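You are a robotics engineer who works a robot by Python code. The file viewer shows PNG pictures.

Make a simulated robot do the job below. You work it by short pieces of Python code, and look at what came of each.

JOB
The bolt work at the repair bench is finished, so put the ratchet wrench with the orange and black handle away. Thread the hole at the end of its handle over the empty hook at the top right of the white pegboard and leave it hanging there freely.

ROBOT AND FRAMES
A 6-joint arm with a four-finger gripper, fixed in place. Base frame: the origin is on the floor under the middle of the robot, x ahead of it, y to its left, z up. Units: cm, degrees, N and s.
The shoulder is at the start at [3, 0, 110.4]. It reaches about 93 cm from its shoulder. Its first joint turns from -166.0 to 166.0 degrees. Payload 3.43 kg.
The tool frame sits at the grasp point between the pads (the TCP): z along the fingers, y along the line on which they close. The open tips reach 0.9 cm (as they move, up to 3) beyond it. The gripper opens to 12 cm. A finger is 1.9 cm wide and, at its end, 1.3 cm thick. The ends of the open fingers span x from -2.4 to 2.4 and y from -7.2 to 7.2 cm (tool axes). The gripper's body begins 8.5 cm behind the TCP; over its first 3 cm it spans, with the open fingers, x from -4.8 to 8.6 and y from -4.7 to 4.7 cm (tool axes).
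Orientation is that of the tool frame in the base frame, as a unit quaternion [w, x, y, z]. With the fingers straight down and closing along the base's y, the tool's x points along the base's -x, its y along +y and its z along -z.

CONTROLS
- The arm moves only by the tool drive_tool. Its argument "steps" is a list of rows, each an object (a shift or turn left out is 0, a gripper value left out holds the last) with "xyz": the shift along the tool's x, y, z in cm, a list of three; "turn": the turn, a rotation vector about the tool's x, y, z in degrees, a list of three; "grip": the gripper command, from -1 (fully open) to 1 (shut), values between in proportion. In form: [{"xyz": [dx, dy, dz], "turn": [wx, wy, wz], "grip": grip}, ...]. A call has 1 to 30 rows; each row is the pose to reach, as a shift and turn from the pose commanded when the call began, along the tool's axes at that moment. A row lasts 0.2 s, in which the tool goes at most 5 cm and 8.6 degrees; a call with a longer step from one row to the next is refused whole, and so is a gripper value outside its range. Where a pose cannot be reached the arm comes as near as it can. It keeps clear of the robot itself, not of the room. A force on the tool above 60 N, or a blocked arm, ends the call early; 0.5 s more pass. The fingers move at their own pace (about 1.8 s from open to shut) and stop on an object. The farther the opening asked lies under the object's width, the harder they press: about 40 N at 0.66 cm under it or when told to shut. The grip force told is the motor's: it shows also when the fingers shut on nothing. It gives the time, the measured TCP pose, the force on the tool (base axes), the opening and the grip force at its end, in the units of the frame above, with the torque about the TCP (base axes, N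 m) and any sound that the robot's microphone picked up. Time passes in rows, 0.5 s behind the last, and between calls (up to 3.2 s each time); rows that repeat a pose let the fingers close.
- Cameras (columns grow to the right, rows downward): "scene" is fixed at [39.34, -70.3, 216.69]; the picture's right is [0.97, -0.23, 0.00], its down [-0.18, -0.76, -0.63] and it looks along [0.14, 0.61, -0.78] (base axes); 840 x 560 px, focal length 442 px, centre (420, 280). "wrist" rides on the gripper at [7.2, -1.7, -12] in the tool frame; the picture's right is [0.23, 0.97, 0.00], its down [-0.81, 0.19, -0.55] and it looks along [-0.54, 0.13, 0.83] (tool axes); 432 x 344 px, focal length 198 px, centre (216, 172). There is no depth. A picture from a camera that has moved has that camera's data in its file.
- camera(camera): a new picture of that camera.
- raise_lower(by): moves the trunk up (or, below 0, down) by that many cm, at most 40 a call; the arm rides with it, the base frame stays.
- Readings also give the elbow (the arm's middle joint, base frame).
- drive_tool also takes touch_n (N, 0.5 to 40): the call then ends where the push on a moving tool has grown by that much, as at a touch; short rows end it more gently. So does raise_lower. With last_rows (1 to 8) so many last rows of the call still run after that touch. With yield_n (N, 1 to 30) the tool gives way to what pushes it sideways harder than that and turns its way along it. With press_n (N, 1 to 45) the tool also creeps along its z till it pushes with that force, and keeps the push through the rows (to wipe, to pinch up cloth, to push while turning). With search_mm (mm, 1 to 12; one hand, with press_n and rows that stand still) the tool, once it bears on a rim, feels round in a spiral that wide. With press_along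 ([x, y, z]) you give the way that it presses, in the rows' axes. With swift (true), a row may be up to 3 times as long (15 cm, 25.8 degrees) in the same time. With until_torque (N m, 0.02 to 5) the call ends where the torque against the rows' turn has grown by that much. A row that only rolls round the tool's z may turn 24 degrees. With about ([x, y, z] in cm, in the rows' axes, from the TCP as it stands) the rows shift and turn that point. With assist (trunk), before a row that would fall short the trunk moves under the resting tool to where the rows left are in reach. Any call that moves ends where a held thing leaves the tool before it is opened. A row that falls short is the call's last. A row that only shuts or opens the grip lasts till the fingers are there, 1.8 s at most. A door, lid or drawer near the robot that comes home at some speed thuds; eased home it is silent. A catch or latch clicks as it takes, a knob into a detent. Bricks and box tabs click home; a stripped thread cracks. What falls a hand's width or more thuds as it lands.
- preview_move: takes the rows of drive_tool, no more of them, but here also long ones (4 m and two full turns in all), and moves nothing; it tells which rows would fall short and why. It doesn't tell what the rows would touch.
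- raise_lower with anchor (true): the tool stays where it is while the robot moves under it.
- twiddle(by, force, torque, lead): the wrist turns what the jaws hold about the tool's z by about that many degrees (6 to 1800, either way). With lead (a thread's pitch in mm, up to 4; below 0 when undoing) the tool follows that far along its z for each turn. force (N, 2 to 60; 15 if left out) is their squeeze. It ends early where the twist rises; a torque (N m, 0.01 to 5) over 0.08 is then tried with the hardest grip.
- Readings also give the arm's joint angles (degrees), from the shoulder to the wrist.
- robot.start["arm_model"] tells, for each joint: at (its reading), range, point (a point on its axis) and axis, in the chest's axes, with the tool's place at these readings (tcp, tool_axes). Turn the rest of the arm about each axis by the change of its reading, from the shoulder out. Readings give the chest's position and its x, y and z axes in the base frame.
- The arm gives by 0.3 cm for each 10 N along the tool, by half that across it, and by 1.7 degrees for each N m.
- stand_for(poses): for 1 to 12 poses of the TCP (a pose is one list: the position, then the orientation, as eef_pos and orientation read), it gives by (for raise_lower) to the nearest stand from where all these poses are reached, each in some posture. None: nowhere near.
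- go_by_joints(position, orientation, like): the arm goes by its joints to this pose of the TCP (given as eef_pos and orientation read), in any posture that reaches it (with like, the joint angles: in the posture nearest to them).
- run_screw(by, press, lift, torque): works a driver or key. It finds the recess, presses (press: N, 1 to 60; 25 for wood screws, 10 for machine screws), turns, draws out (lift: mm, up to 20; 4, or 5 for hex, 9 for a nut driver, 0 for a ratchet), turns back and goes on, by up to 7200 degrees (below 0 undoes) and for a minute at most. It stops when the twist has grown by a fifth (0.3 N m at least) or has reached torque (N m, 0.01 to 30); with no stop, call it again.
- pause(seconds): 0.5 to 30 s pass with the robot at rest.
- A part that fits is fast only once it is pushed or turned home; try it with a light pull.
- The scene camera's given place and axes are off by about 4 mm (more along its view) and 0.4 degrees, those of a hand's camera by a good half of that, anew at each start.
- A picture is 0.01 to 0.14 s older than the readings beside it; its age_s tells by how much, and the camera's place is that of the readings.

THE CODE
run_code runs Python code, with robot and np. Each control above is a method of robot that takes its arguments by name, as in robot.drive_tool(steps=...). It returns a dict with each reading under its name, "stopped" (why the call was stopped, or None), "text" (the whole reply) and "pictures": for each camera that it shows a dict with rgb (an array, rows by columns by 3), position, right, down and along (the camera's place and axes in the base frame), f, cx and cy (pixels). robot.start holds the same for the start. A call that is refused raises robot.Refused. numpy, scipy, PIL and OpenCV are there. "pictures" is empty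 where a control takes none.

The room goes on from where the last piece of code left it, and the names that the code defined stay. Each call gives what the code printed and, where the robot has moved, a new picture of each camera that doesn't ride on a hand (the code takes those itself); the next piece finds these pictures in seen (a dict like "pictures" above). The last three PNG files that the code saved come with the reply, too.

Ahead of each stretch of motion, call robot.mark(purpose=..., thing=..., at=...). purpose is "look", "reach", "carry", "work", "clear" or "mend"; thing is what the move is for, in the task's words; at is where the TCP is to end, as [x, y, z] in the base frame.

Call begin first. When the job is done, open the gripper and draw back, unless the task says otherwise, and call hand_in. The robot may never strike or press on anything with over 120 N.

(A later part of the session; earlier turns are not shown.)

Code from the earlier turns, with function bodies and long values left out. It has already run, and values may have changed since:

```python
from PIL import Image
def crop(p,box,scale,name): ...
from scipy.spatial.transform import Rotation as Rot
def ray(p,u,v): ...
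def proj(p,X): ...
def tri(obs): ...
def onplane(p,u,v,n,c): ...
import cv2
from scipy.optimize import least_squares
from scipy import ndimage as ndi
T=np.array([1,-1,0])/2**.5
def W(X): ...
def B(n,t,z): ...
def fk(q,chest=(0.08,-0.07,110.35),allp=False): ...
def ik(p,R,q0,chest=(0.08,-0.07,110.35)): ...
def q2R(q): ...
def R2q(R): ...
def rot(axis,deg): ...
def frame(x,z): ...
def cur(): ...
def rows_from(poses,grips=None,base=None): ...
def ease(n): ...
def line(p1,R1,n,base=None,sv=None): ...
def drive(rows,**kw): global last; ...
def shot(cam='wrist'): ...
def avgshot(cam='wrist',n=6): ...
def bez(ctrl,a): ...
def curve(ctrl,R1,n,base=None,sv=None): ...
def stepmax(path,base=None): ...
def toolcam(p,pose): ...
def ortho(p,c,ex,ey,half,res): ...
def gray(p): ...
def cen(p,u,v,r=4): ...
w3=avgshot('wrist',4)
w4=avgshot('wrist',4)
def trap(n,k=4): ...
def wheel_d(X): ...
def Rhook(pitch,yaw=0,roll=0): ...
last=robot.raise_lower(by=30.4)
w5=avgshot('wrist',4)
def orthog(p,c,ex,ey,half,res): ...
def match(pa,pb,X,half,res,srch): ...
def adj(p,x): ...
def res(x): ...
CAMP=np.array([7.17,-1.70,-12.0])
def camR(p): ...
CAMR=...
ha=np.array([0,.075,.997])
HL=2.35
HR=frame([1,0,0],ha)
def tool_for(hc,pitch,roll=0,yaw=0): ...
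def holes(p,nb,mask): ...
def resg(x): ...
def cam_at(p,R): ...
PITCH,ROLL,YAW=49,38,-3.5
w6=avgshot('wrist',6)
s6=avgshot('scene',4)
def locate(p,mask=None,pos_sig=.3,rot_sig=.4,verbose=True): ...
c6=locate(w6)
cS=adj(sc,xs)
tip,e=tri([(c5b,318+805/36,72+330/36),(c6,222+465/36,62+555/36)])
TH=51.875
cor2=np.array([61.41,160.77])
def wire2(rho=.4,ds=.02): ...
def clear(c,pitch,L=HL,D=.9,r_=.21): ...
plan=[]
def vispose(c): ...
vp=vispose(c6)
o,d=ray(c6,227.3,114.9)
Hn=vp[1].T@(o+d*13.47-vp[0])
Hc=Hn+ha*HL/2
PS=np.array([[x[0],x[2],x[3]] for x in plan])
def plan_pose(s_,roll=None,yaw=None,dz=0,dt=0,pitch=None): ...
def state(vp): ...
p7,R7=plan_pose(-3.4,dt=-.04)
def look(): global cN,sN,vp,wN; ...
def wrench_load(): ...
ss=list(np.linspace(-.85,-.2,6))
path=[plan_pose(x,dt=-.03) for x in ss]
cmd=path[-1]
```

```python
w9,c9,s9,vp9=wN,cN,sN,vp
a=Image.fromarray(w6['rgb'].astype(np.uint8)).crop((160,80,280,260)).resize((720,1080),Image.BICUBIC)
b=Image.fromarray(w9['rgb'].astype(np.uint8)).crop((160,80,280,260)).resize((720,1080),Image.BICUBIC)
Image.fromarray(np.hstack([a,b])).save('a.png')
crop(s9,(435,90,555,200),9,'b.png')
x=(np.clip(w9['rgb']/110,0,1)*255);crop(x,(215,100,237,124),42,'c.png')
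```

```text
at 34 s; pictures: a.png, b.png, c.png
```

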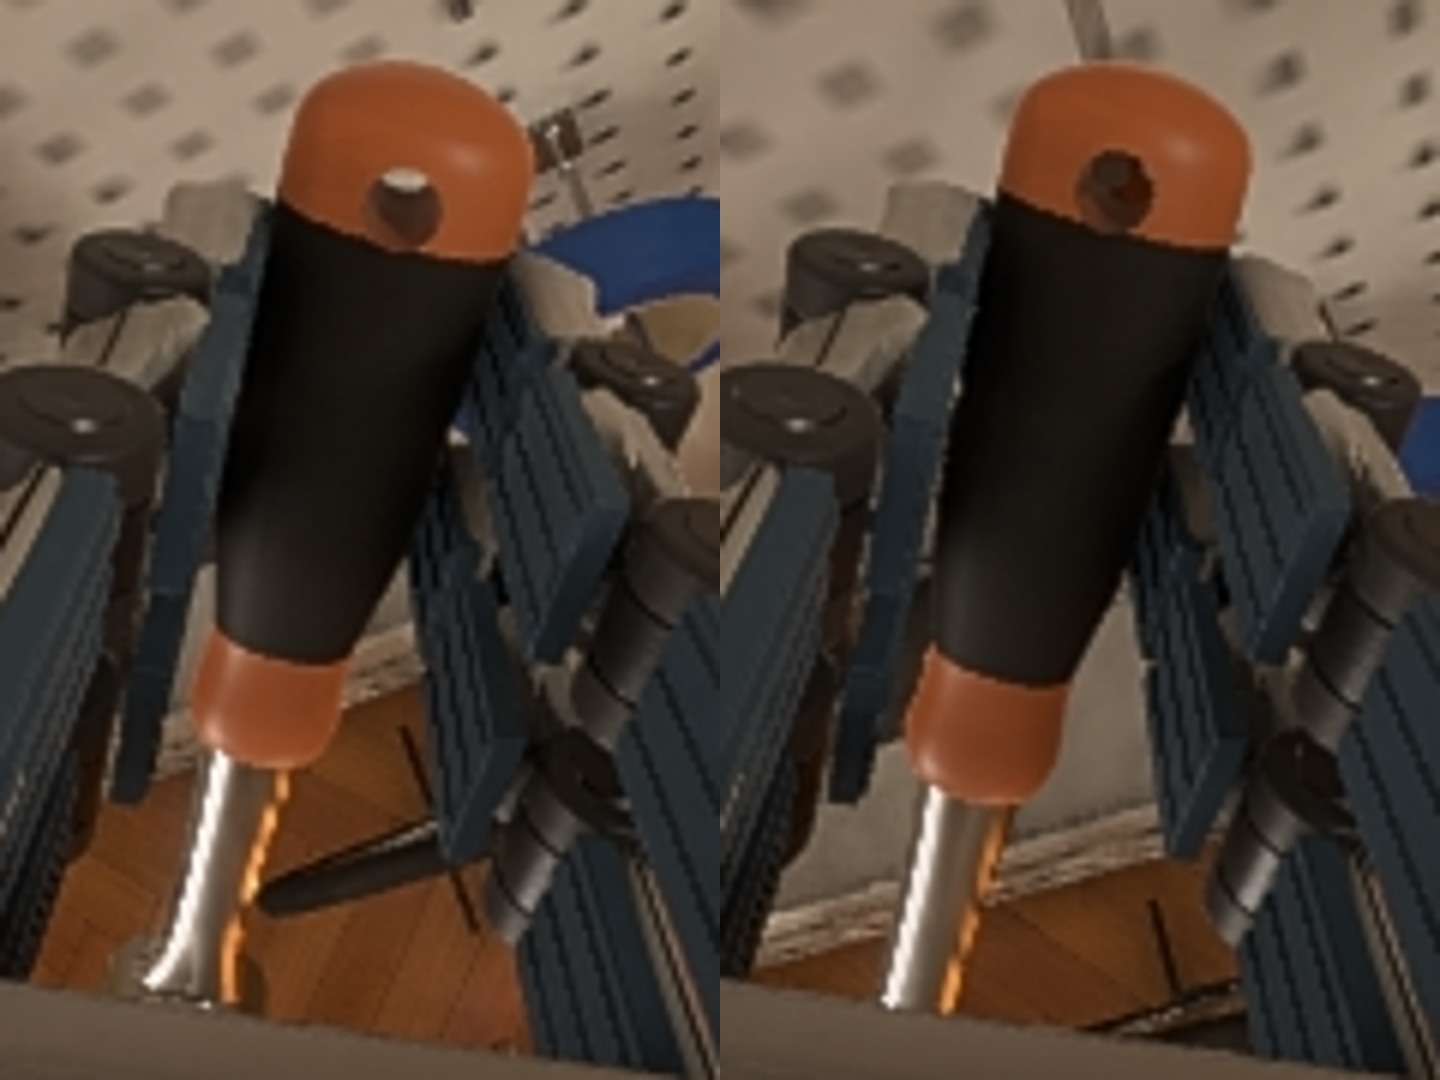

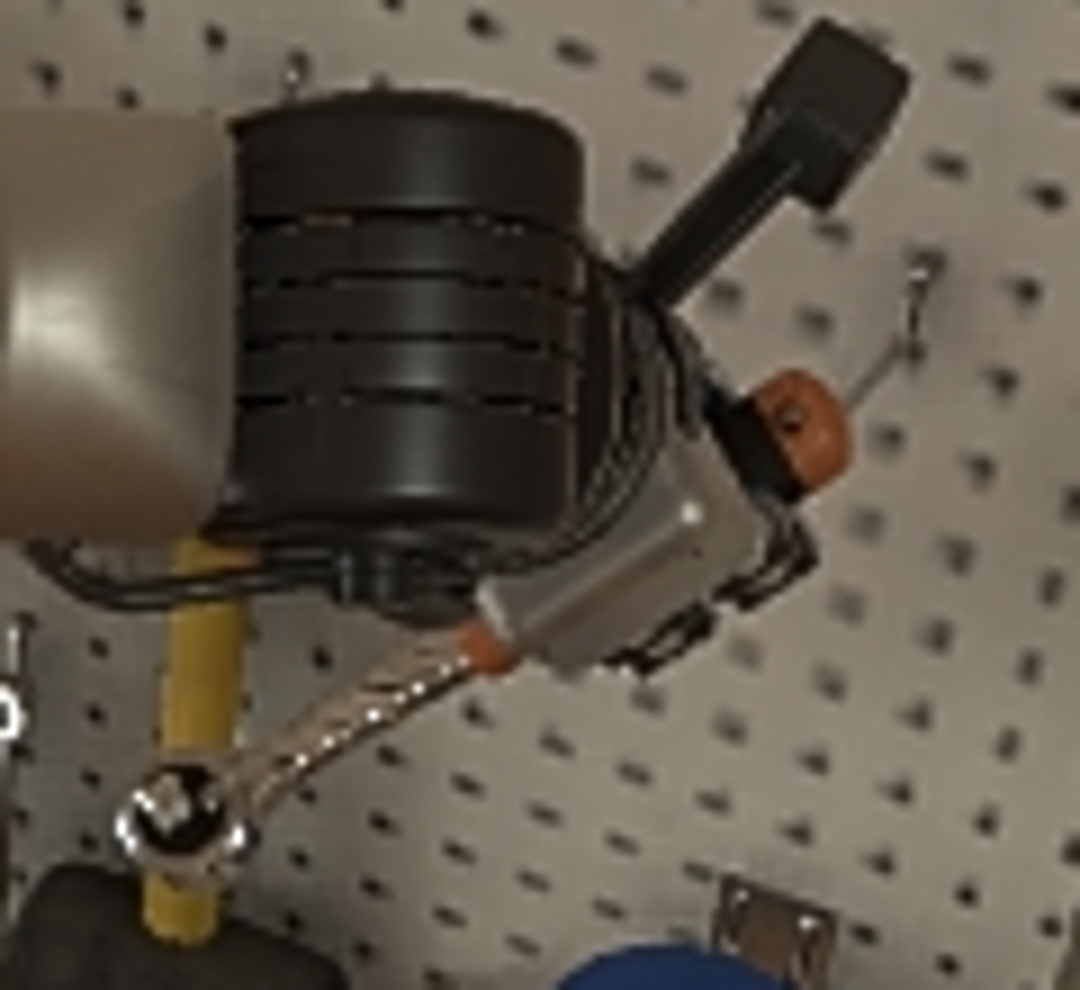

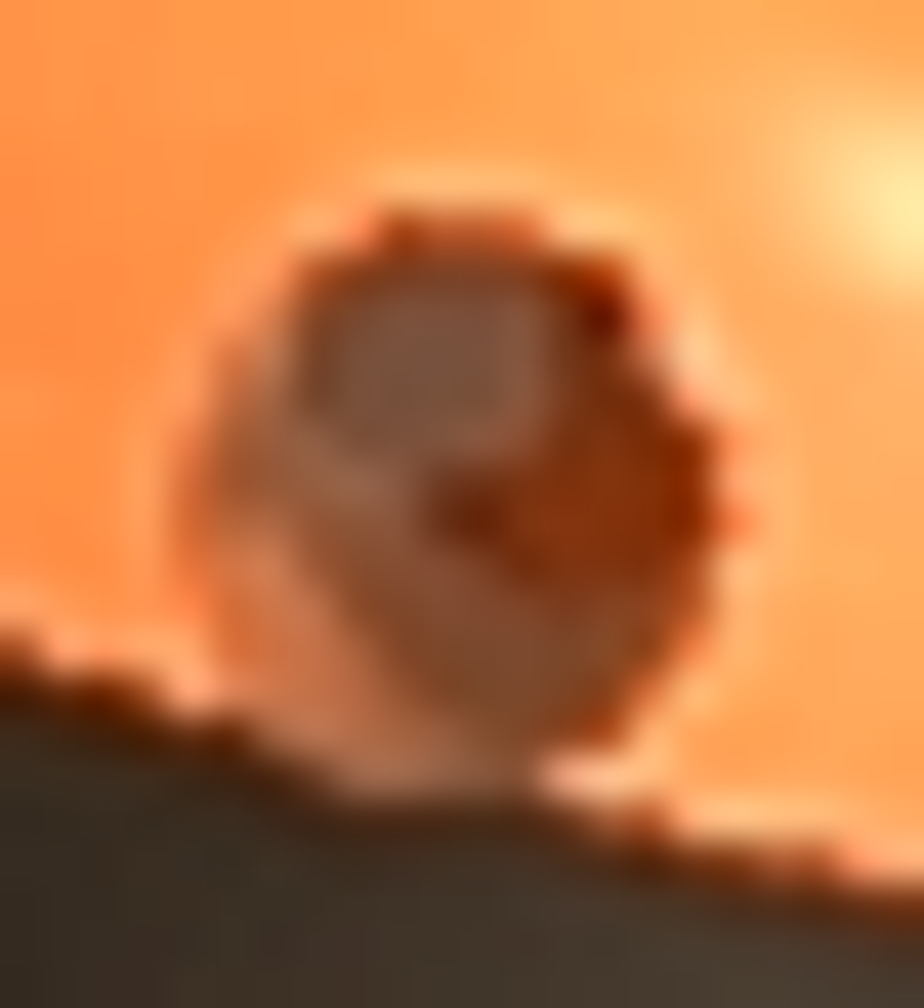

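```python
AX=np.array([-9.3,-8.9,-8.2,-7,-5.5,-4,-.45,.3,.7,1.0,1.2,1.32]);AW=np.array([.6,1.05,1.2,1.12,1.35,1.47,1.5,1.48,1.35,1.05,.65,.05])
def fimp(X):
    a=np.interp(X[...,0],AX,AW,left=.01,right=.01);return ((np.abs(X[...,1]/a))**2.6+(np.abs(X[...,2]/(.785*a)))**2.6)**(1/2.6)
ctool=cam_at(np.zeros(3),np.eye(3));Hc0=Hc.copy();HR0=HR.copy()
def samp(img,uv): return np.stack([ndi.map_coordinates(img[...,k],[uv[...,1]-.5,uv[...,0]-.5],order=3,prefilter=False) for k in range(3)],-1)
def edge(img,uv,nr,rg_=2.0,ref=None):
    t=np.arange(-rg_,rg_+.01,.05);P=uv[:,None]+t[None,:,None]*nr[:,None]
    G=samp(img,P+.5*nr[:,None])-samp(img,P-.5*nr[:,None]);g=np.linalg.norm(G,axis=-1)
    k=g.argmax(1);return t[k],g.max(1)*((k>0)&(k<len(t)-1))
def poly(P,closed=False,step=1.2):
    from scipy.interpolate import splprep,splev
    P=np.array(P,float)
    tck,u=splprep(P.T,s=0,k=min(3,len(P)-1));n=int(np.linalg.norm(np.diff(P,axis=0),axis=1).sum()/step)
    uu=np.linspace(0,1,n);Q=np.array(splev(uu,tck)).T;D=np.array(splev(uu,tck,der=1)).T;D/=np.linalg.norm(D,axis=1)[:,None]
    return Q,np.c_[D[:,1],-D[:,0]]
f6=lambda P:np.array(P)/6+[160,80]
an=np.linspace(0,2*np.pi,30)
curves={'hole':(np.c_[227.3+6.8*np.cos(an),114.9+6.8*np.sin(an)],0),
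 'capb':(f6([(288,208),(320,224),(355,237)]),0),'capb2':(f6([(435,256),(470,262),(502,262)]),0),
 'capsil':(f6([(280,188),(290,130),(315,85),(385,61),(450,76),(505,115),(532,160),(526,215),(517,250)]),1),
 'colb':(f6([(225,637),(255,654),(295,664),(335,662)]),0),
 'colsil':(f6([(208,645),(195,685),(194,720),(212,750),(260,769),(310,760),(335,725),(344,675)]),1),
 'sideL':(f6([(217,570),(216,595),(216,618)]),1),'sideR':(f6([(352,645),(378,595),(402,550)]),1)}
MP=[];MN=[];img=w6['rgb']
for k,(P,sil) in curves.items():
    Q,nr=poly(P);t,g=edge(img,Q,nr,1.2);Q=Q+t[:,None]*nr
    for q_,n_,g_ in zip(Q,nr,g):
        if g_<8: continue
        o,d=ray(ctool,*q_);X=(o+np.arange(11,24,.01)[:,None]*d-Hc0)@HR0;f=fimp(X)
        if sil:
            a=np.interp(X[:,0],AX,AW,left=.01,right=.01);i=np.argmin((f-1)*a+np.clip(X[:,0]-1.32,0,None)+np.clip(-9.3-X[:,0],0,None))
        else: i=np.argmax(f<1) if (f<1).any() else f.argmin()
        MP.append(X[i]);MN.append(n_)
MP=np.array(MP);MN=np.array(MN);print(len(MP))
def gpose(x): return Hc0+x[:3],Rot.from_rotvec(np.radians(x[3:])).as_matrix()@HR0
def track(p,x0,rgs=(3,2,1.5,1.2)):
    x=np.array(x0,float)
    for rg_ in rgs:
        c,R=gpose(x);uv=proj(ctool,c+MP@R.T);t,g=edge(p['rgb'],uv,MN,rg_);E=uv+t[:,None]*MN;ok=g>8
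        def rs(x):
            c,R=gpose(x);return (((proj(ctool,c+MP@R.T)-E)*MN).sum(1)/.25)[ok]
        r=least_squares(rs,x,loss='cauchy');x=r.x
    sd=np.sqrt(np.diag(np.linalg.inv(r.jac.T@r.jac)))
    print('grip',x,'n',ok.sum(),'med',np.median(np.abs(r.fun))*.25,'sd',sd)
    return x
for w_ in (w3,w4,w5,w6): track(w_,np.zeros(6))
gx=track(w9,[0,0,0.1,-4,-6,0])
def overlay(p,x,name):
    im=np.array(Image.fromarray(p['rgb'].astype(np.uint8)).crop((170,75,270,225)).resize((700,1050),Image.BICUBIC));c,R=gpose(x)
    for u in (proj(ctool,c+MP@R.T)-[170,75])*7: cv2.circle(im,(int(u[0]),int(u[1])),1,(0,255,0),-1)
    Image.fromarray(im).save(name)
overlay(w9,gx,'a.png')
def setgrip(x):
    global Hc,HR,ha,Hn
    Hc,HR=gpose(x);ha=HR[:,2];Hn=Hc-ha*HL/2
setgrip(gx);state(vp9)
print(proj(cS,vp9[0]+vp9[1]@Hn),(495+497/18,108+512/18))
vp6=vispose(c6);stud=np.array([-17.3,0,-1.0])
print(proj(cS,vp6[0]+vp6[1]@(Hc0+HR0@stud)),proj(cS,vp9[0]+vp9[1]@(Hc+HR@stud)),(435+181/9,90+812/9))
crop(s6,(425,155,475,200),16,'b.png');crop(s9,(425,155,475,200),16,'c.png')
```

```text
188
grip [ 0.052 -0.026 -0.114  0.15   0.475 -0.185] n 179 med 0.1499103235175703 sd [0.008 0.005 0.023 0.371 0.132 0.077]
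grip [ 0.051 -0.024 -0.11   0.2    0.52  -0.255] n 180 med 0.14839276055028916 sd [0.008 0.005 0.023 0.369 0.132 0.065]
grip [-0.005  0.003  0.012  0.07  -0.012  0.135] n 183 med 0.08696333647570437 sd [0.006 0.004 0.018 0.344 0.106 0.069]
grip [-0.     0.     0.    -0.001 -0.003 -0.   ] n 188 med 0.0016246477534871313 sd [0.005 0.003 0.014 0.252 0.082 0.037]
grip [ 0.003 -0.007  0.134 -5.433 -6.472 -0.241] n 175 med 0.20247163631023582 sd [0.009 0.005 0.026 0.409 0.162 0.076]
hole [ 60.794  51.923 161.92 ] pitch 48.5 side 1.2 s -1.27 off 0.30 dt 0.05 far dt 0.07 clear(top,bottom) [ 0.043 -0.014]
[522.73  136.362] (522.6111111111111, 136.44444444444446)
[441.011 176.503] [453.855 180.131] (455.1111111111111, 180.22222222222223)
at 34 s; pictures: a.png, b.png, c.png
```

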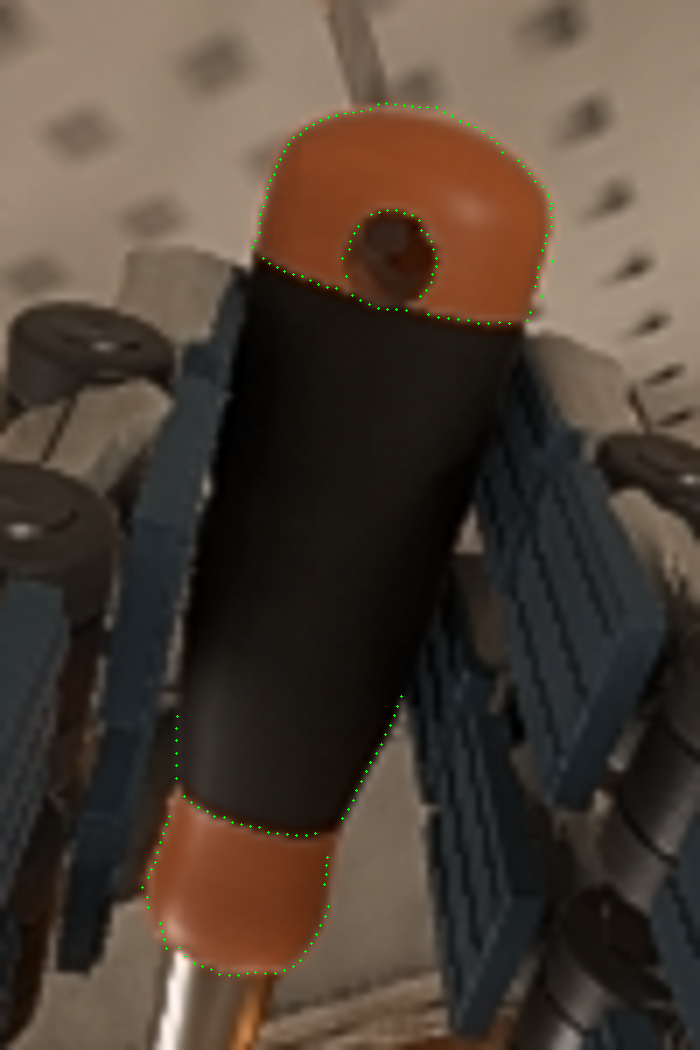

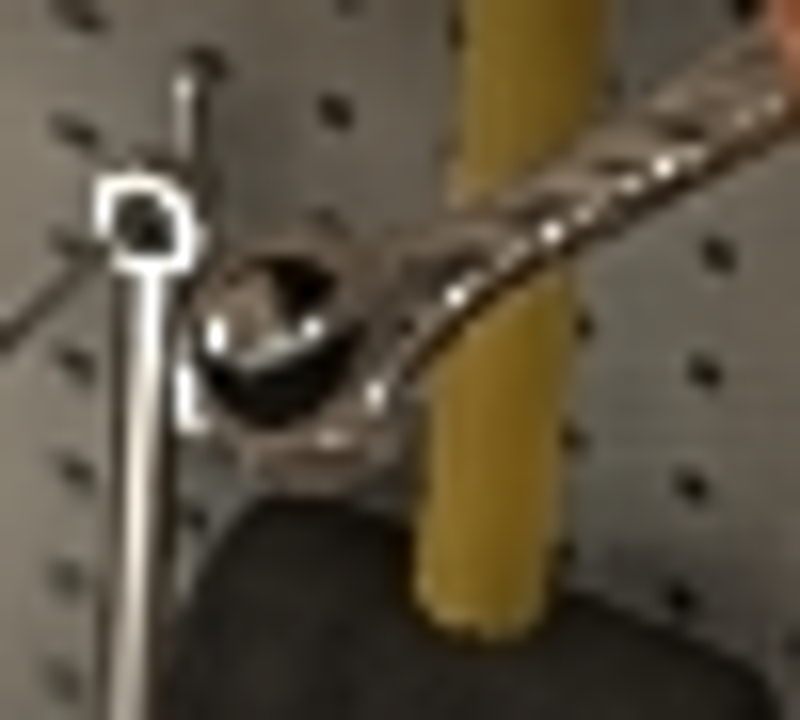

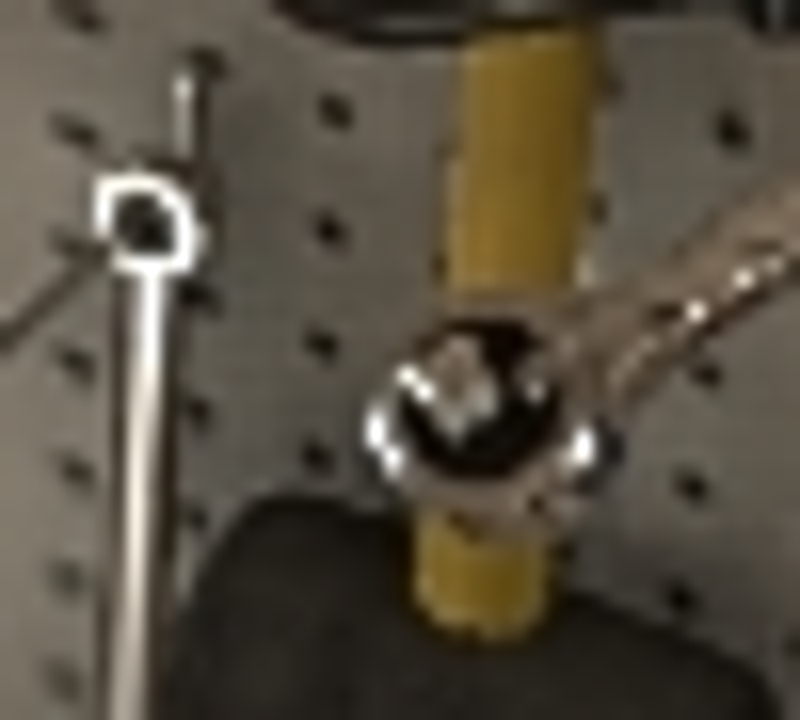

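```python
def look():
    global wN,cN,vp,sN,gx
    wN=avgshot('wrist',4);cN=locate(wN,verbose=False);vp=vispose(cN);gx=track(wN,gx,(4,3,2,1.5,1.2));setgrip(gx);state(vp);sN=avgshot('scene',2)
    wrench_load()
    im=np.array(Image.fromarray(wN['rgb'].astype(np.uint8)).crop((195,70,265,135)).resize((700,650),Image.BICUBIC))
    for X in (tip,B(64,TH,160.62)):
        u=(proj(cN,X)-[195,70])*10;cv2.circle(im,(int(u[0]),int(u[1])),2,(0,255,0),-1)
    im2=np.array(Image.fromarray(sN['rgb'].astype(np.uint8)).crop((498,112,548,162)).resize((650,650),Image.BICUBIC))
    u=(proj(cS,vp[0]+vp[1]@Hn)-[498,112])*13;cv2.circle(im2,(int(u[0]),int(u[1])),2,(0,255,0),-1)
    Image.fromarray(np.hstack([im,im2])).save('a.png')
def inc(ds=0,dup=0,dt=0,dpitch=0,dside=0,droll=0,n=4,hold=2,**kw):
    p,R=vp;c=p+R@Hc;a=R@ha;up=np.cross(T,a);up/=np.linalg.norm(up)
    if up[2]<0: up=-up
    w=np.radians(-dpitch*T-dside*up+droll*a);path=[]
    for f in list(np.arange(1,n+1)/n)+[1]*hold:
        Q=Rot.from_rotvec(w*f).as_matrix();path.append((c+f*(a*ds+up*dup+T*dt)+Q@(p-c),Q@R))
    robot.mark(purpose=kw.pop('purpose','work'),thing='thread the hole of the ratchet wrench over the empty hook',at=[float(x) for x in path[-1][0]])
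    print('aim:',end=' ');state(path[-1])
    drive(rows_from(path,base=vp),**kw)
inc(ds=.15,dpitch=3,dside=-.7,n=4,hold=3,purpose='mend')
look()
```

```text
aim: hole [ 60.893  51.926 161.808] pitch 51.5 side 0.5 s -1.13 off 0.24 dt 0.05 far dt 0.06 clear(top,bottom) [0.081 0.038]
time_s: 35.2
eef_pos: [76.14, 5.52, 160.73]
orientation: [-0.299, 0.906, 0.063, 0.293]
wrist_force: [-2.4, -2.6, -4.4]
mean force: [-2.46, -2.85, -3.92]
moment: [-0.06, -0.08, -0.14]
width: 2.96
grip_force: 39.6
joint angles: [8.1, 48.4, 0.0, 42.1, 44.8, 65.6, 153.7]
elbow: [31.48, -4.03, 173.31]
joints allow a turn about the tool's z of: [10.0, -320.0]
trunk travel left (down, up): [-43.9, 0.1]
chest position: [0.01, -0.03, 152.78]
chest axes: [[1.0, 0.0, 0.0001], [0.0, 1.0, 0.0005], [-0.0001, -0.0005, 1.0]]
grip [-0.01  -0.007  0.168 -4.567 -6.715 -0.321] n 177 med 0.224664680524967 sd [0.01  0.005 0.028 0.49  0.174 0.075]
hole [ 61.157  51.849 161.384] pitch 51.3 side -0.8 s -0.64 off 0.19 dt -0.03 far dt -0.04 clear(top,bottom) [-0.183  0.094]
F(n,t,z) [-3.755  0.276 -1.02 ] along hole -1.6 M about hole (n,t,z) [ 0.028 -0.05  -0.056]
at 35 s; pictures: scene, a.png
```

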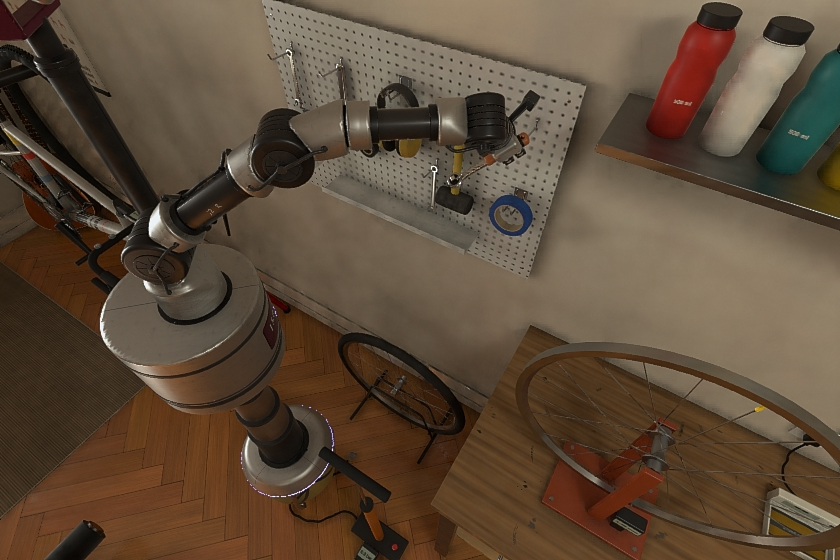

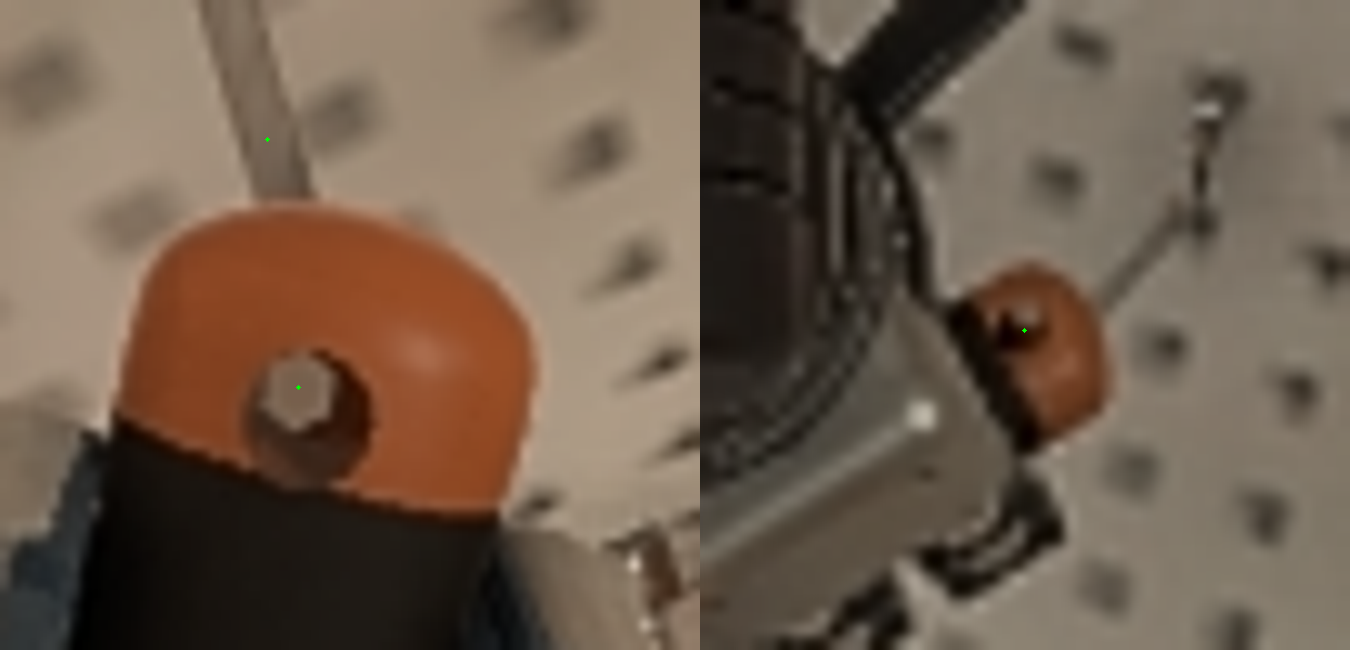

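```python
OBS=[((60.818,161.898),48.9),((60.794,161.92),48.5),((61.157,161.384),51.3)]
def mkplan(L,D,r_,srange,pmax=54):
    out=[]
    for s_ in srange:
        best=None
        for pitch in np.arange(3,pmax,1.):
            a=np.array([np.cos(np.radians(pitch)),-np.sin(np.radians(pitch))]);up=np.array([-a[1],a[0]])
            for off in np.arange(-.1,.5,.01):
                c=cor2+a*s_+up*off;m=min(clear(c,pitch,L,D,r_))
                if best is None or m>best[0]: best=(m,pitch,off,c)
        out.append((s_,)+best[:3])
    return np.array(out)
for rho in (.05,.4):
    WP,_,_=wire2(rho)
    for L in (1.2,1.5,1.8):
        print(rho,L,[np.array(clear(np.array(c),pt,L,.9,.25)) for c,pt in OBS])
WP,_,_=wire2(.1)
for L in (1.3,1.7):print(mkplan(L,.9,.25,np.arange(-.8,.9,.2)))
crop(wN,(215,100,237,124),42,'c.png')
```

```text
0.05 1.2 [array([0.011, 0.061]), array([0.003, 0.068]), array([0.109, 0.02 ])]
0.05 1.5 [array([0.011, 0.023]), array([0.003, 0.029]), array([0.077, 0.019])]
0.05 1.8 [array([ 0.011, -0.015]), array([ 0.003, -0.01 ]), array([-0.018,  0.019])]
0.4 1.2 [array([0.011, 0.061]), array([0.003, 0.068]), array([0.109, 0.054])]
0.4 1.5 [array([0.011, 0.023]), array([0.003, 0.029]), array([0.077, 0.054])]
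0.4 1.8 [array([ 0.011, -0.015]), array([ 0.003, -0.01 ]), array([-0.018,  0.054])]
[[-0.8    0.072 53.     0.15 ]
 [-0.6    0.081 53.     0.12 ]
 [-0.4    0.033 46.     0.18 ]
 [-0.2    0.005 40.     0.21 ]
 [-0.    -0.004 33.     0.22 ]
 [ 0.2    0.005 27.     0.21 ]
 [ 0.4    0.033 21.     0.18 ]
 [ 0.6    0.08  14.     0.12 ]
 [ 0.8    0.151  7.     0.05 ]]
[[-0.8    0.047 53.     0.16 ]
 [-0.6    0.012 49.     0.2  ]
 [-0.4   -0.026 44.     0.24 ]
 [-0.2   -0.051 39.     0.26 ]
 [-0.    -0.062 33.     0.27 ]
 [ 0.2   -0.05  28.     0.26 ]
 [ 0.4   -0.026 23.     0.24 ]
 [ 0.6    0.011 18.     0.2  ]
 [ 0.8    0.071 12.     0.13 ]]
at 35 s; pictures: c.png
```

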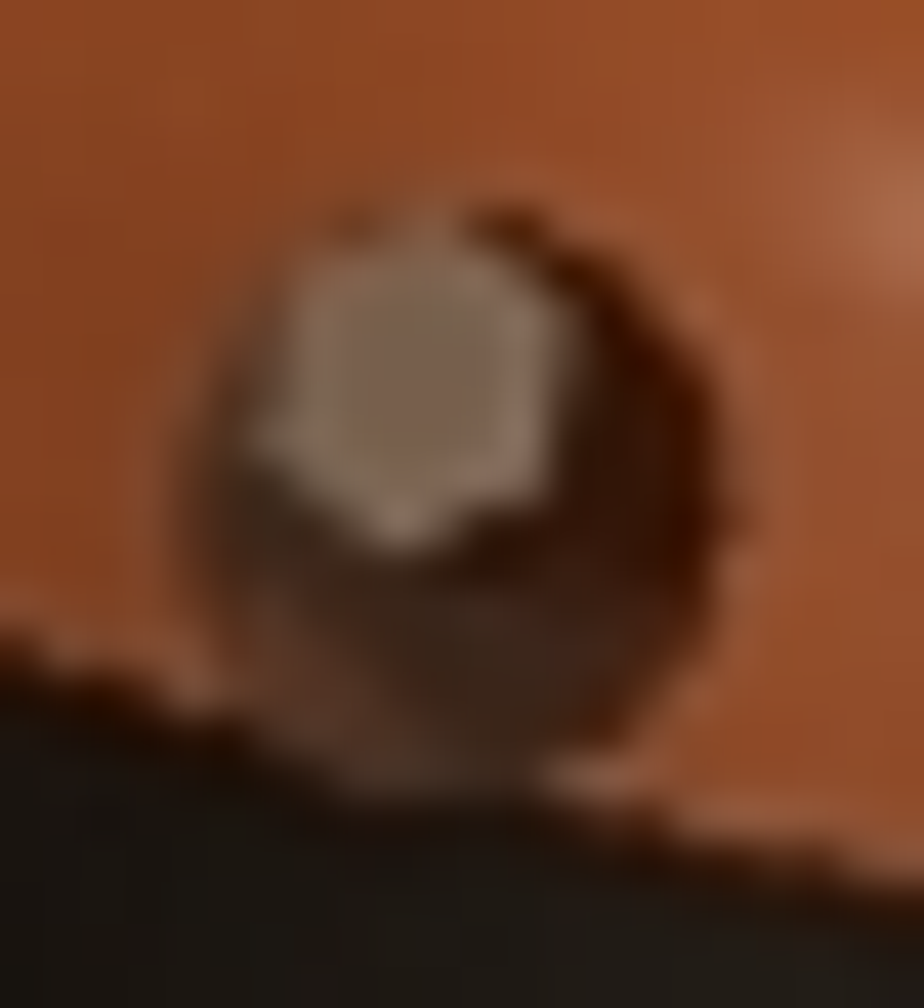

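```python
_clear=clear
def clear(c,pitch,L=1.4,D=.9,r_=.25): return _clear(c,pitch,L,D,r_)
inc(ds=.36,dup=-.13,dpitch=-7,dside=.8,n=6,hold=3)
look()
```

```text
aim: hole [ 61.28   51.844 161.021] pitch 44.3 side 0.0 s -0.27 off 0.09 dt -0.03 far dt -0.03 clear(top,bottom) [-0.126  0.125]
time_s: 37.1
eef_pos: [76.27, 5.72, 160.16]
orientation: [-0.328, 0.879, 0.06, 0.34]
wrist_force: [-2.3, -2.6, -2.4]
mean force: [-2.47, -3.13, -1.49]
moment: [-0.02, -0.24, -0.1]
width: 2.96
grip_force: 39.6
joint angles: [9.1, 44.4, 0.0, 54.7, 55.7, 57.5, 141.5]
elbow: [29.77, -4.2, 175.73]
joints allow a turn about the tool's z of: [30.0, -310.0]
trunk travel left (down, up): [-43.9, 0.1]
chest position: [-0.02, -0.03, 152.78]
chest axes: [[1.0, 0.0, 0.0003], [0.0, 1.0, 0.0005], [-0.0003, -0.0005, 1.0]]
grip [-0.003 -0.007  0.155 -5.178 -6.633 -0.132] n 176 med 0.19793180540850722 sd [0.009 0.005 0.024 0.42  0.16  0.066]
hole [ 61.214  51.856 161.248] pitch 44.7 side 0.8 s -0.48 off 0.20 dt -0.02 far dt -0.00 clear(top,bottom) [-0.013  0.012]
F(n,t,z) [-3.96   0.467  1.41 ] along hole -3.8 M about hole (n,t,z) [-0.013  0.013 -0.004]
at 37 s; pictures: scene, a.png
```

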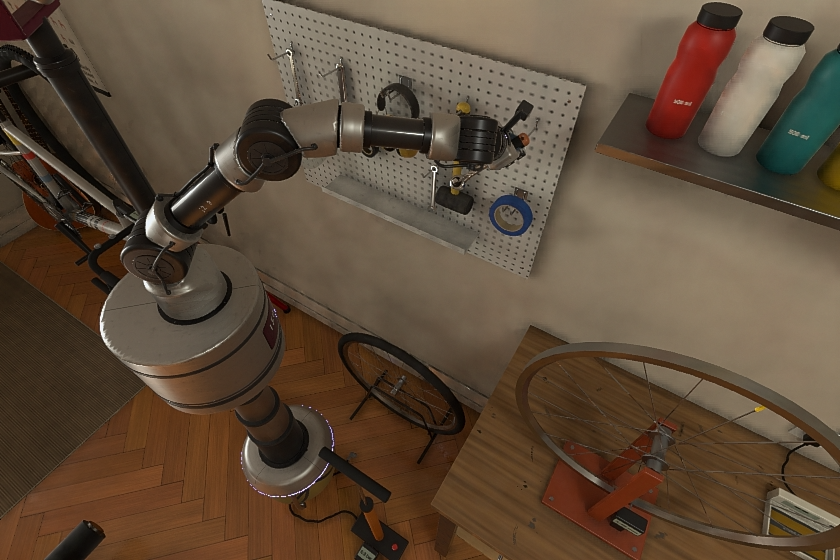

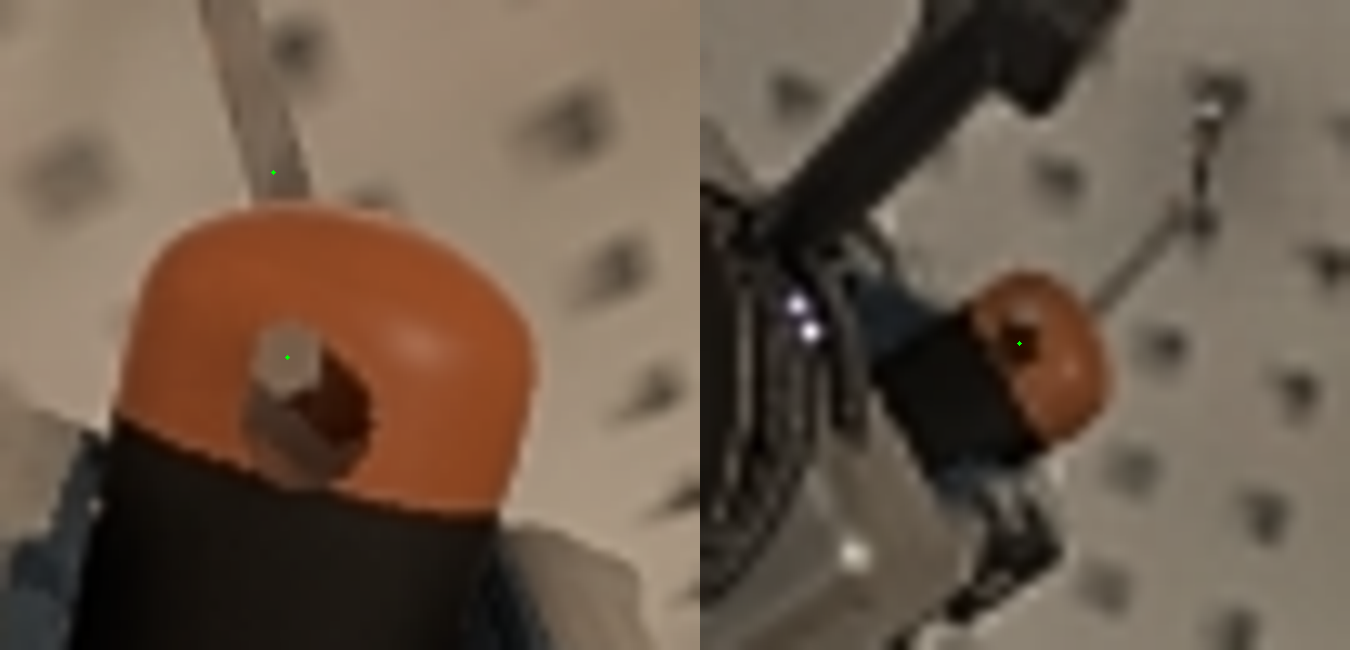

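```python
inc(ds=.22,dup=-.05,dpitch=-5,dside=-.3,n=5,hold=3)
look()
```

```text
aim: hole [ 61.335  51.859 161.058] pitch 39.7 side 0.5 s -0.24 off 0.17 dt -0.02 far dt -0.01 clear(top,bottom) [-0.061  0.041]
time_s: 38.8
eef_pos: [76.25, 5.73, 160.02]
orientation: [-0.349, 0.862, 0.06, 0.363]
wrist_force: [-3.9, -4.1, 1.4]
mean force: [-3.11, -4.64, 1.59]
moment: [-0.52, 0.16, -0.16]
width: 2.96
grip_force: 39.5
joint angles: [9.8, 43.9, 0.0, 58.9, 62.8, 55.7, 134.4]
elbow: [29.82, -4.36, 175.73]
joints allow a turn about the tool's z of: [40.0, -300.0]
trunk travel left (down, up): [-43.9, 0.1]
chest position: [-0.1, -0.05, 152.85]
chest axes: [[1.0, 0.0, 0.0007], [0.0, 1.0, 0.0007], [-0.0007, -0.0007, 1.0]]
grip [-0.013 -0.013  0.188 -5.233 -7.566 -0.533] n 174 med 0.2296779867055755 sd [0.011 0.006 0.029 0.502 0.191 0.074]
hole [ 61.24   51.856 161.205] pitch 41.2 side 0.2 s -0.42 off 0.21 dt -0.02 far dt -0.01 clear(top,bottom) [-0.058 -0.   ]
F(n,t,z) [-5.48   1.082  4.49 ] along hole -7.1 M about hole (n,t,z) [-0.03  -0.738 -0.014]
at 39 s; pictures: scene, a.png
```

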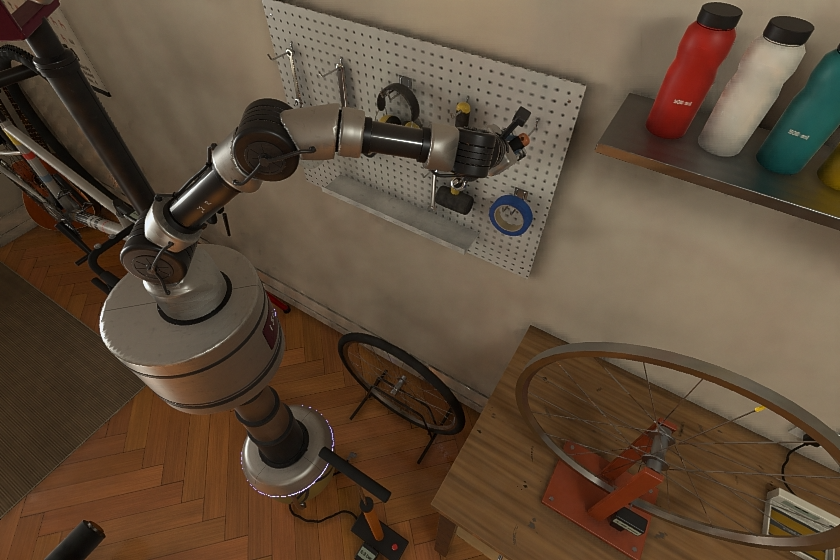

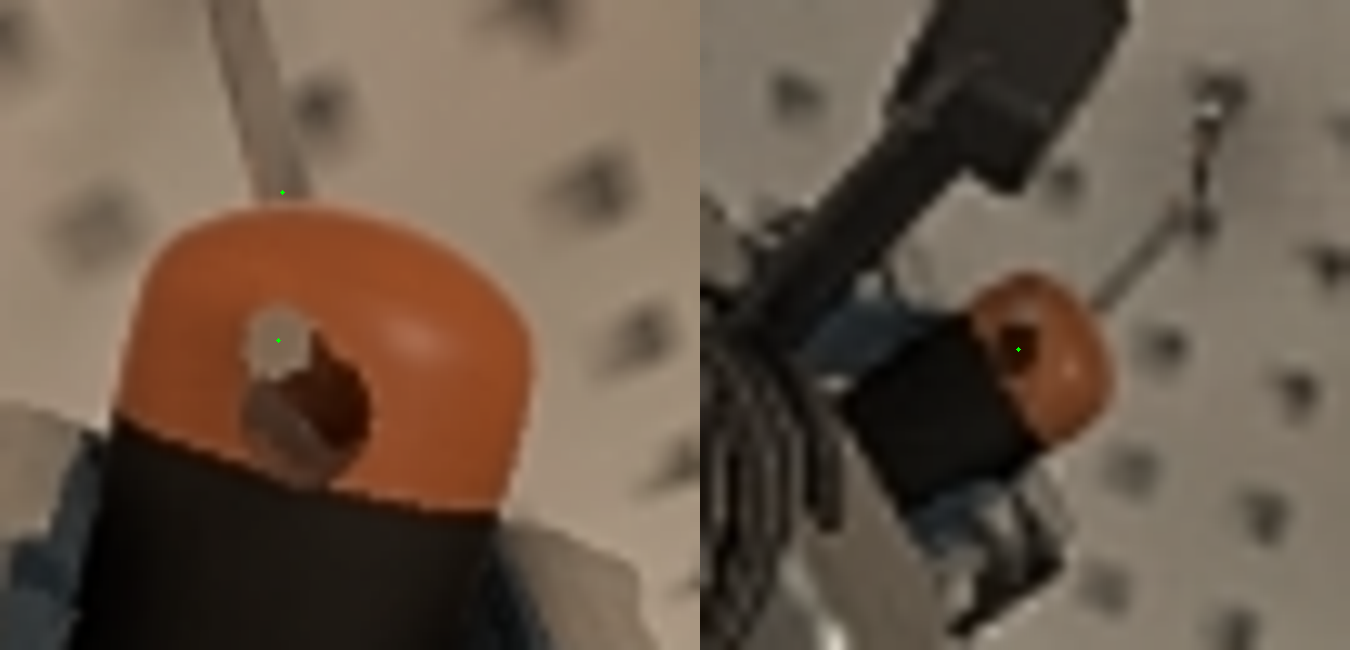

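```python
def rollnow():
    a=vp[1]@ha;x=vp[1]@HR[:,0];up=np.cross(T,a);up/=np.linalg.norm(up);return np.degrees(np.arctan2(x@np.cross(a,up),x@up))
print(rollnow())
inc(ds=.08,dpitch=1.0,droll=-9,n=5,hold=3)
look();print(rollnow())
```

```text
37.46145014701003
aim: hole [ 61.3    51.856 161.153] pitch 42.2 side 0.3 s -0.34 off 0.21 dt -0.02 far dt -0.01 clear(top,bottom) [-0.014  0.005]
time_s: 40.5
eef_pos: [76.65, 5.25, 159.79]
orientation: [-0.33, 0.854, 0.134, 0.379]
wrist_force: [-5.1, -4.5, 0.8]
mean force: [-4.22, -4.94, -0.12]
moment: [0.09, -0.22, -0.09]
width: 2.96
grip_force: 39.8
joint angles: [10.5, 46.4, 0.0, 54.5, 61.7, 59.1, 127.3]
elbow: [30.68, -5.17, 174.59]
joints allow a turn about the tool's z of: [40.0, -300.0]
trunk travel left (down, up): [-43.9, 0.1]
chest position: [-0.11, -0.06, 152.85]
chest axes: [[1.0, 0.0, 0.0007], [0.0, 1.0, 0.0008], [-0.0007, -0.0008, 1.0]]
grip [-0.004 -0.015  0.158 -5.998 -7.272 -0.338] n 176 med 0.3085894446080948 sd [0.01  0.005 0.029 0.54  0.192 0.072]
hole [ 61.28   51.875 161.193] pitch 41.2 side 0.9 s -0.38 off 0.23 dt 0.00 far dt 0.02 clear(top,bottom) [-0.028 -0.018]
F(n,t,z) [-6.477  0.509  2.78 ] along hole -6.7 M about hole (n,t,z) [ 0.062 -0.026  0.025]
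28.724870031102867
at 41 s; pictures: scene, a.png
```

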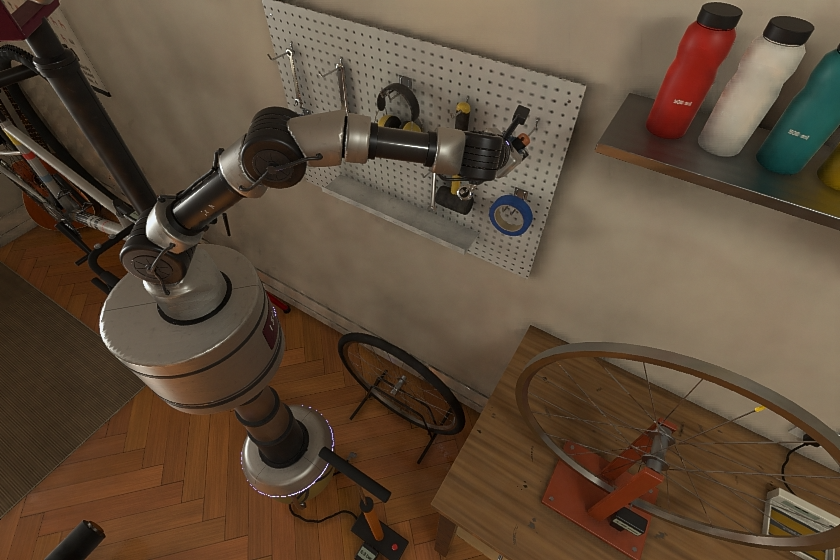

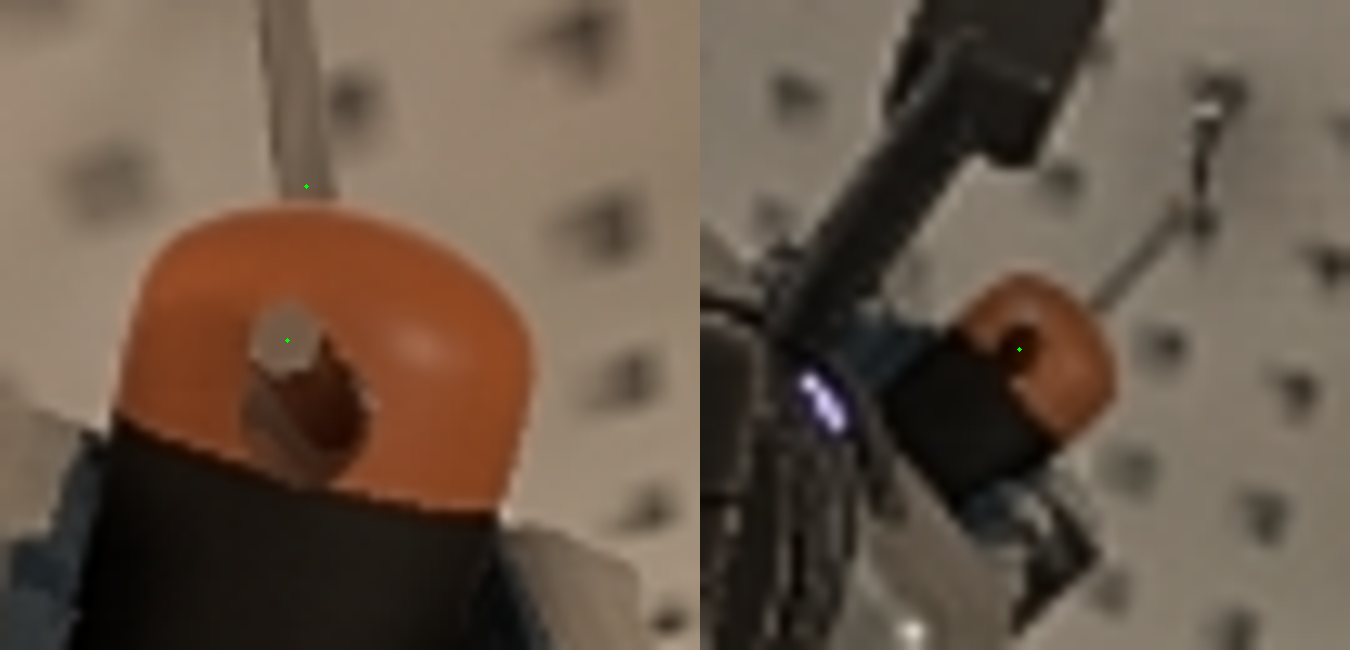

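```python
inc(ds=.15,dup=-.03,dpitch=-2.5,dside=-.4,droll=-7,n=5,hold=2)
look();print(rollnow())
```

```text
aim: hole [ 61.373  51.878 161.072] pitch 38.7 side 0.4 s -0.22 off 0.21 dt 0.00 far dt 0.01 clear(top,bottom) [-0.035  0.003]
time_s: 42.1
eef_pos: [76.79, 4.89, 159.57]
orientation: [-0.325, 0.837, 0.189, 0.399]
wrist_force: [-3.5, -5.4, 2.5]
mean force: [-4.18, -5.01, 3.45]
moment: [-0.06, 0.0, -0.1]
width: 2.96
grip_force: 39.6
joint angles: [11.4, 48.7, 0.0, 51.8, 63.6, 61.7, 119.4]
elbow: [31.37, -5.61, 173.56]
joints allow a turn about the tool's z of: [50.0, -290.0]
trunk travel left (down, up): [-43.9, 0.1]
chest position: [-0.12, -0.05, 152.85]
chest axes: [[1.0, 0.0, 0.0008], [0.0, 1.0, 0.0007], [-0.0008, -0.0007, 1.0]]
grip [-0.004 -0.014  0.157 -4.786 -7.333 -0.305] n 172 med 0.22478064008200083 sd [0.01  0.005 0.029 0.663 0.189 0.079]
hole [ 61.344  51.859 161.137] pitch 38.6 side -0.6 s -0.28 off 0.25 dt -0.02 far dt -0.03 clear(top,bottom) [-0.033 -0.031]
F(n,t,z) [-6.498  0.587  6.35 ] along hole -9.0 M about hole (n,t,z) [ 0.114 -0.431 -0.008]
21.883551328781454
at 42 s; pictures: scene, a.png
```

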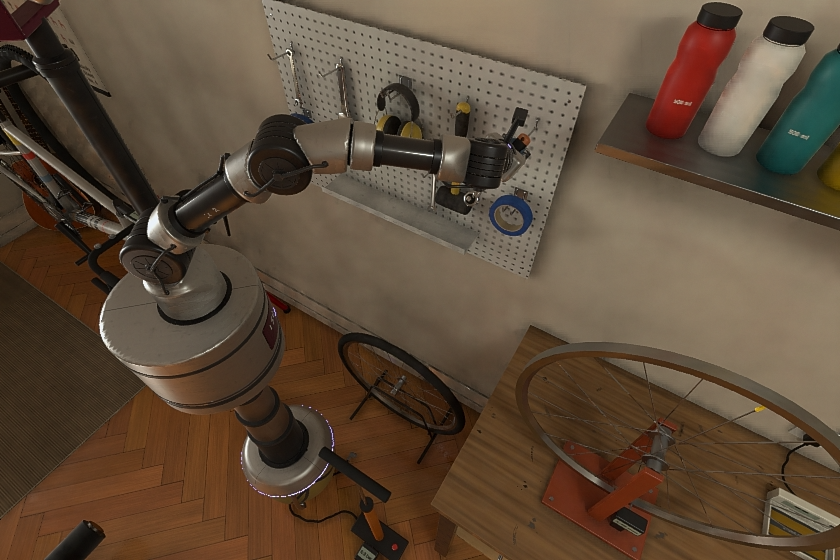

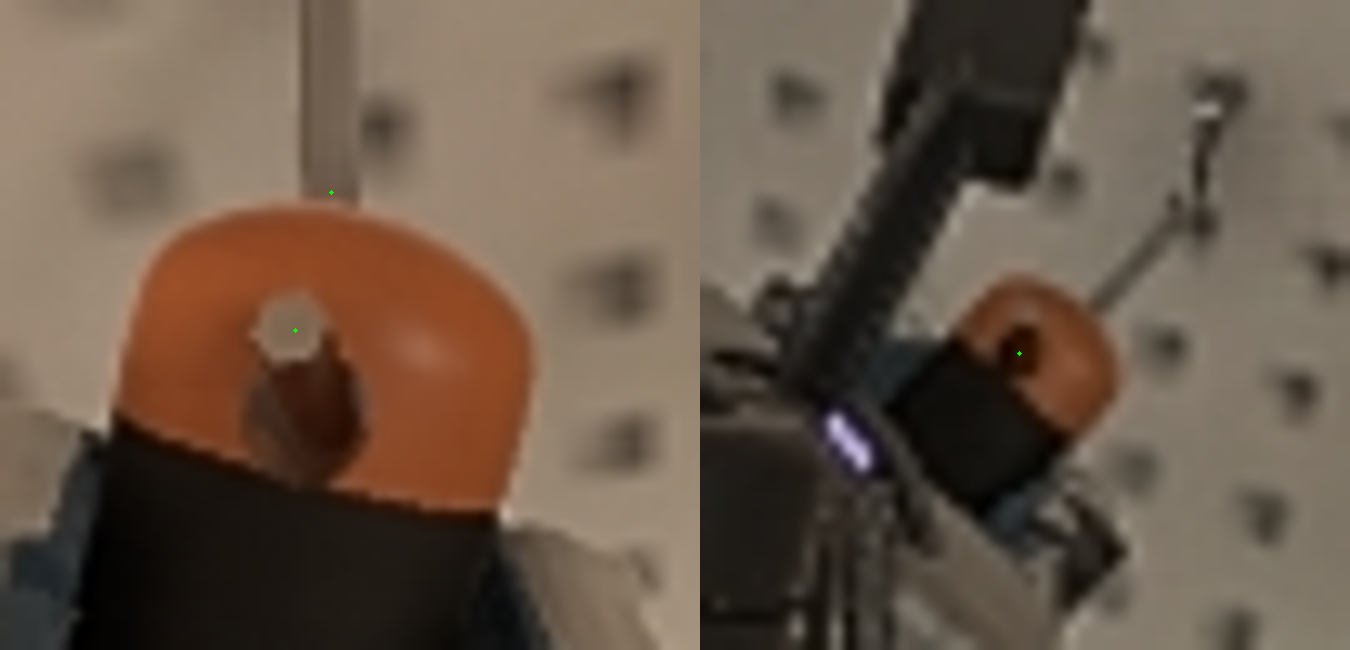

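```python
inc(ds=.13,dup=0,dpitch=-1.5,droll=-7,n=5,hold=2)
look();print(rollnow())
```

```text
aim: hole [ 61.446  51.858 161.056] pitch 37.1 side -0.7 s -0.14 off 0.25 dt -0.02 far dt -0.03 clear(top,bottom) [-0.    -0.034]
time_s: 43.5
eef_pos: [77.26, 4.68, 159.3]
orientation: [-0.314, 0.817, 0.245, 0.417]
wrist_force: [-4.1, -4.4, 3.3]
mean force: [-4.74, -5.78, 3.71]
moment: [0.1, 0.13, -0.02]
width: 2.96
grip_force: 40.0
joint angles: [11.9, 51.0, 0.0, 48.5, 64.3, 64.0, 112.8]
elbow: [32.21, -6.3, 172.29]
joints allow a turn about the tool's z of: [60.0, -280.0]
trunk travel left (down, up): [-43.9, 0.1]
chest position: [-0.15, -0.08, 152.85]
chest axes: [[1.0, 0.0, 0.001], [0.0, 1.0, 0.0009], [-0.001, -0.0009, 1.0]]
grip [-0.009 -0.015  0.171 -5.314 -7.502 -0.396] n 174 med 0.216639562324821 sd [0.01  0.005 0.029 0.483 0.188 0.064]
hole [ 61.402  51.859 161.072] pitch 37.1 side -0.5 s -0.19 off 0.24 dt -0.02 far dt -0.03 clear(top,bottom) [-0.031 -0.02 ]
F(n,t,z) [-7.439  0.735  6.61 ] along hole -9.9 M about hole (n,t,z) [ 0.265 -0.45   0.055]
14.917486744233896
at 44 s; pictures: scene, a.png
```

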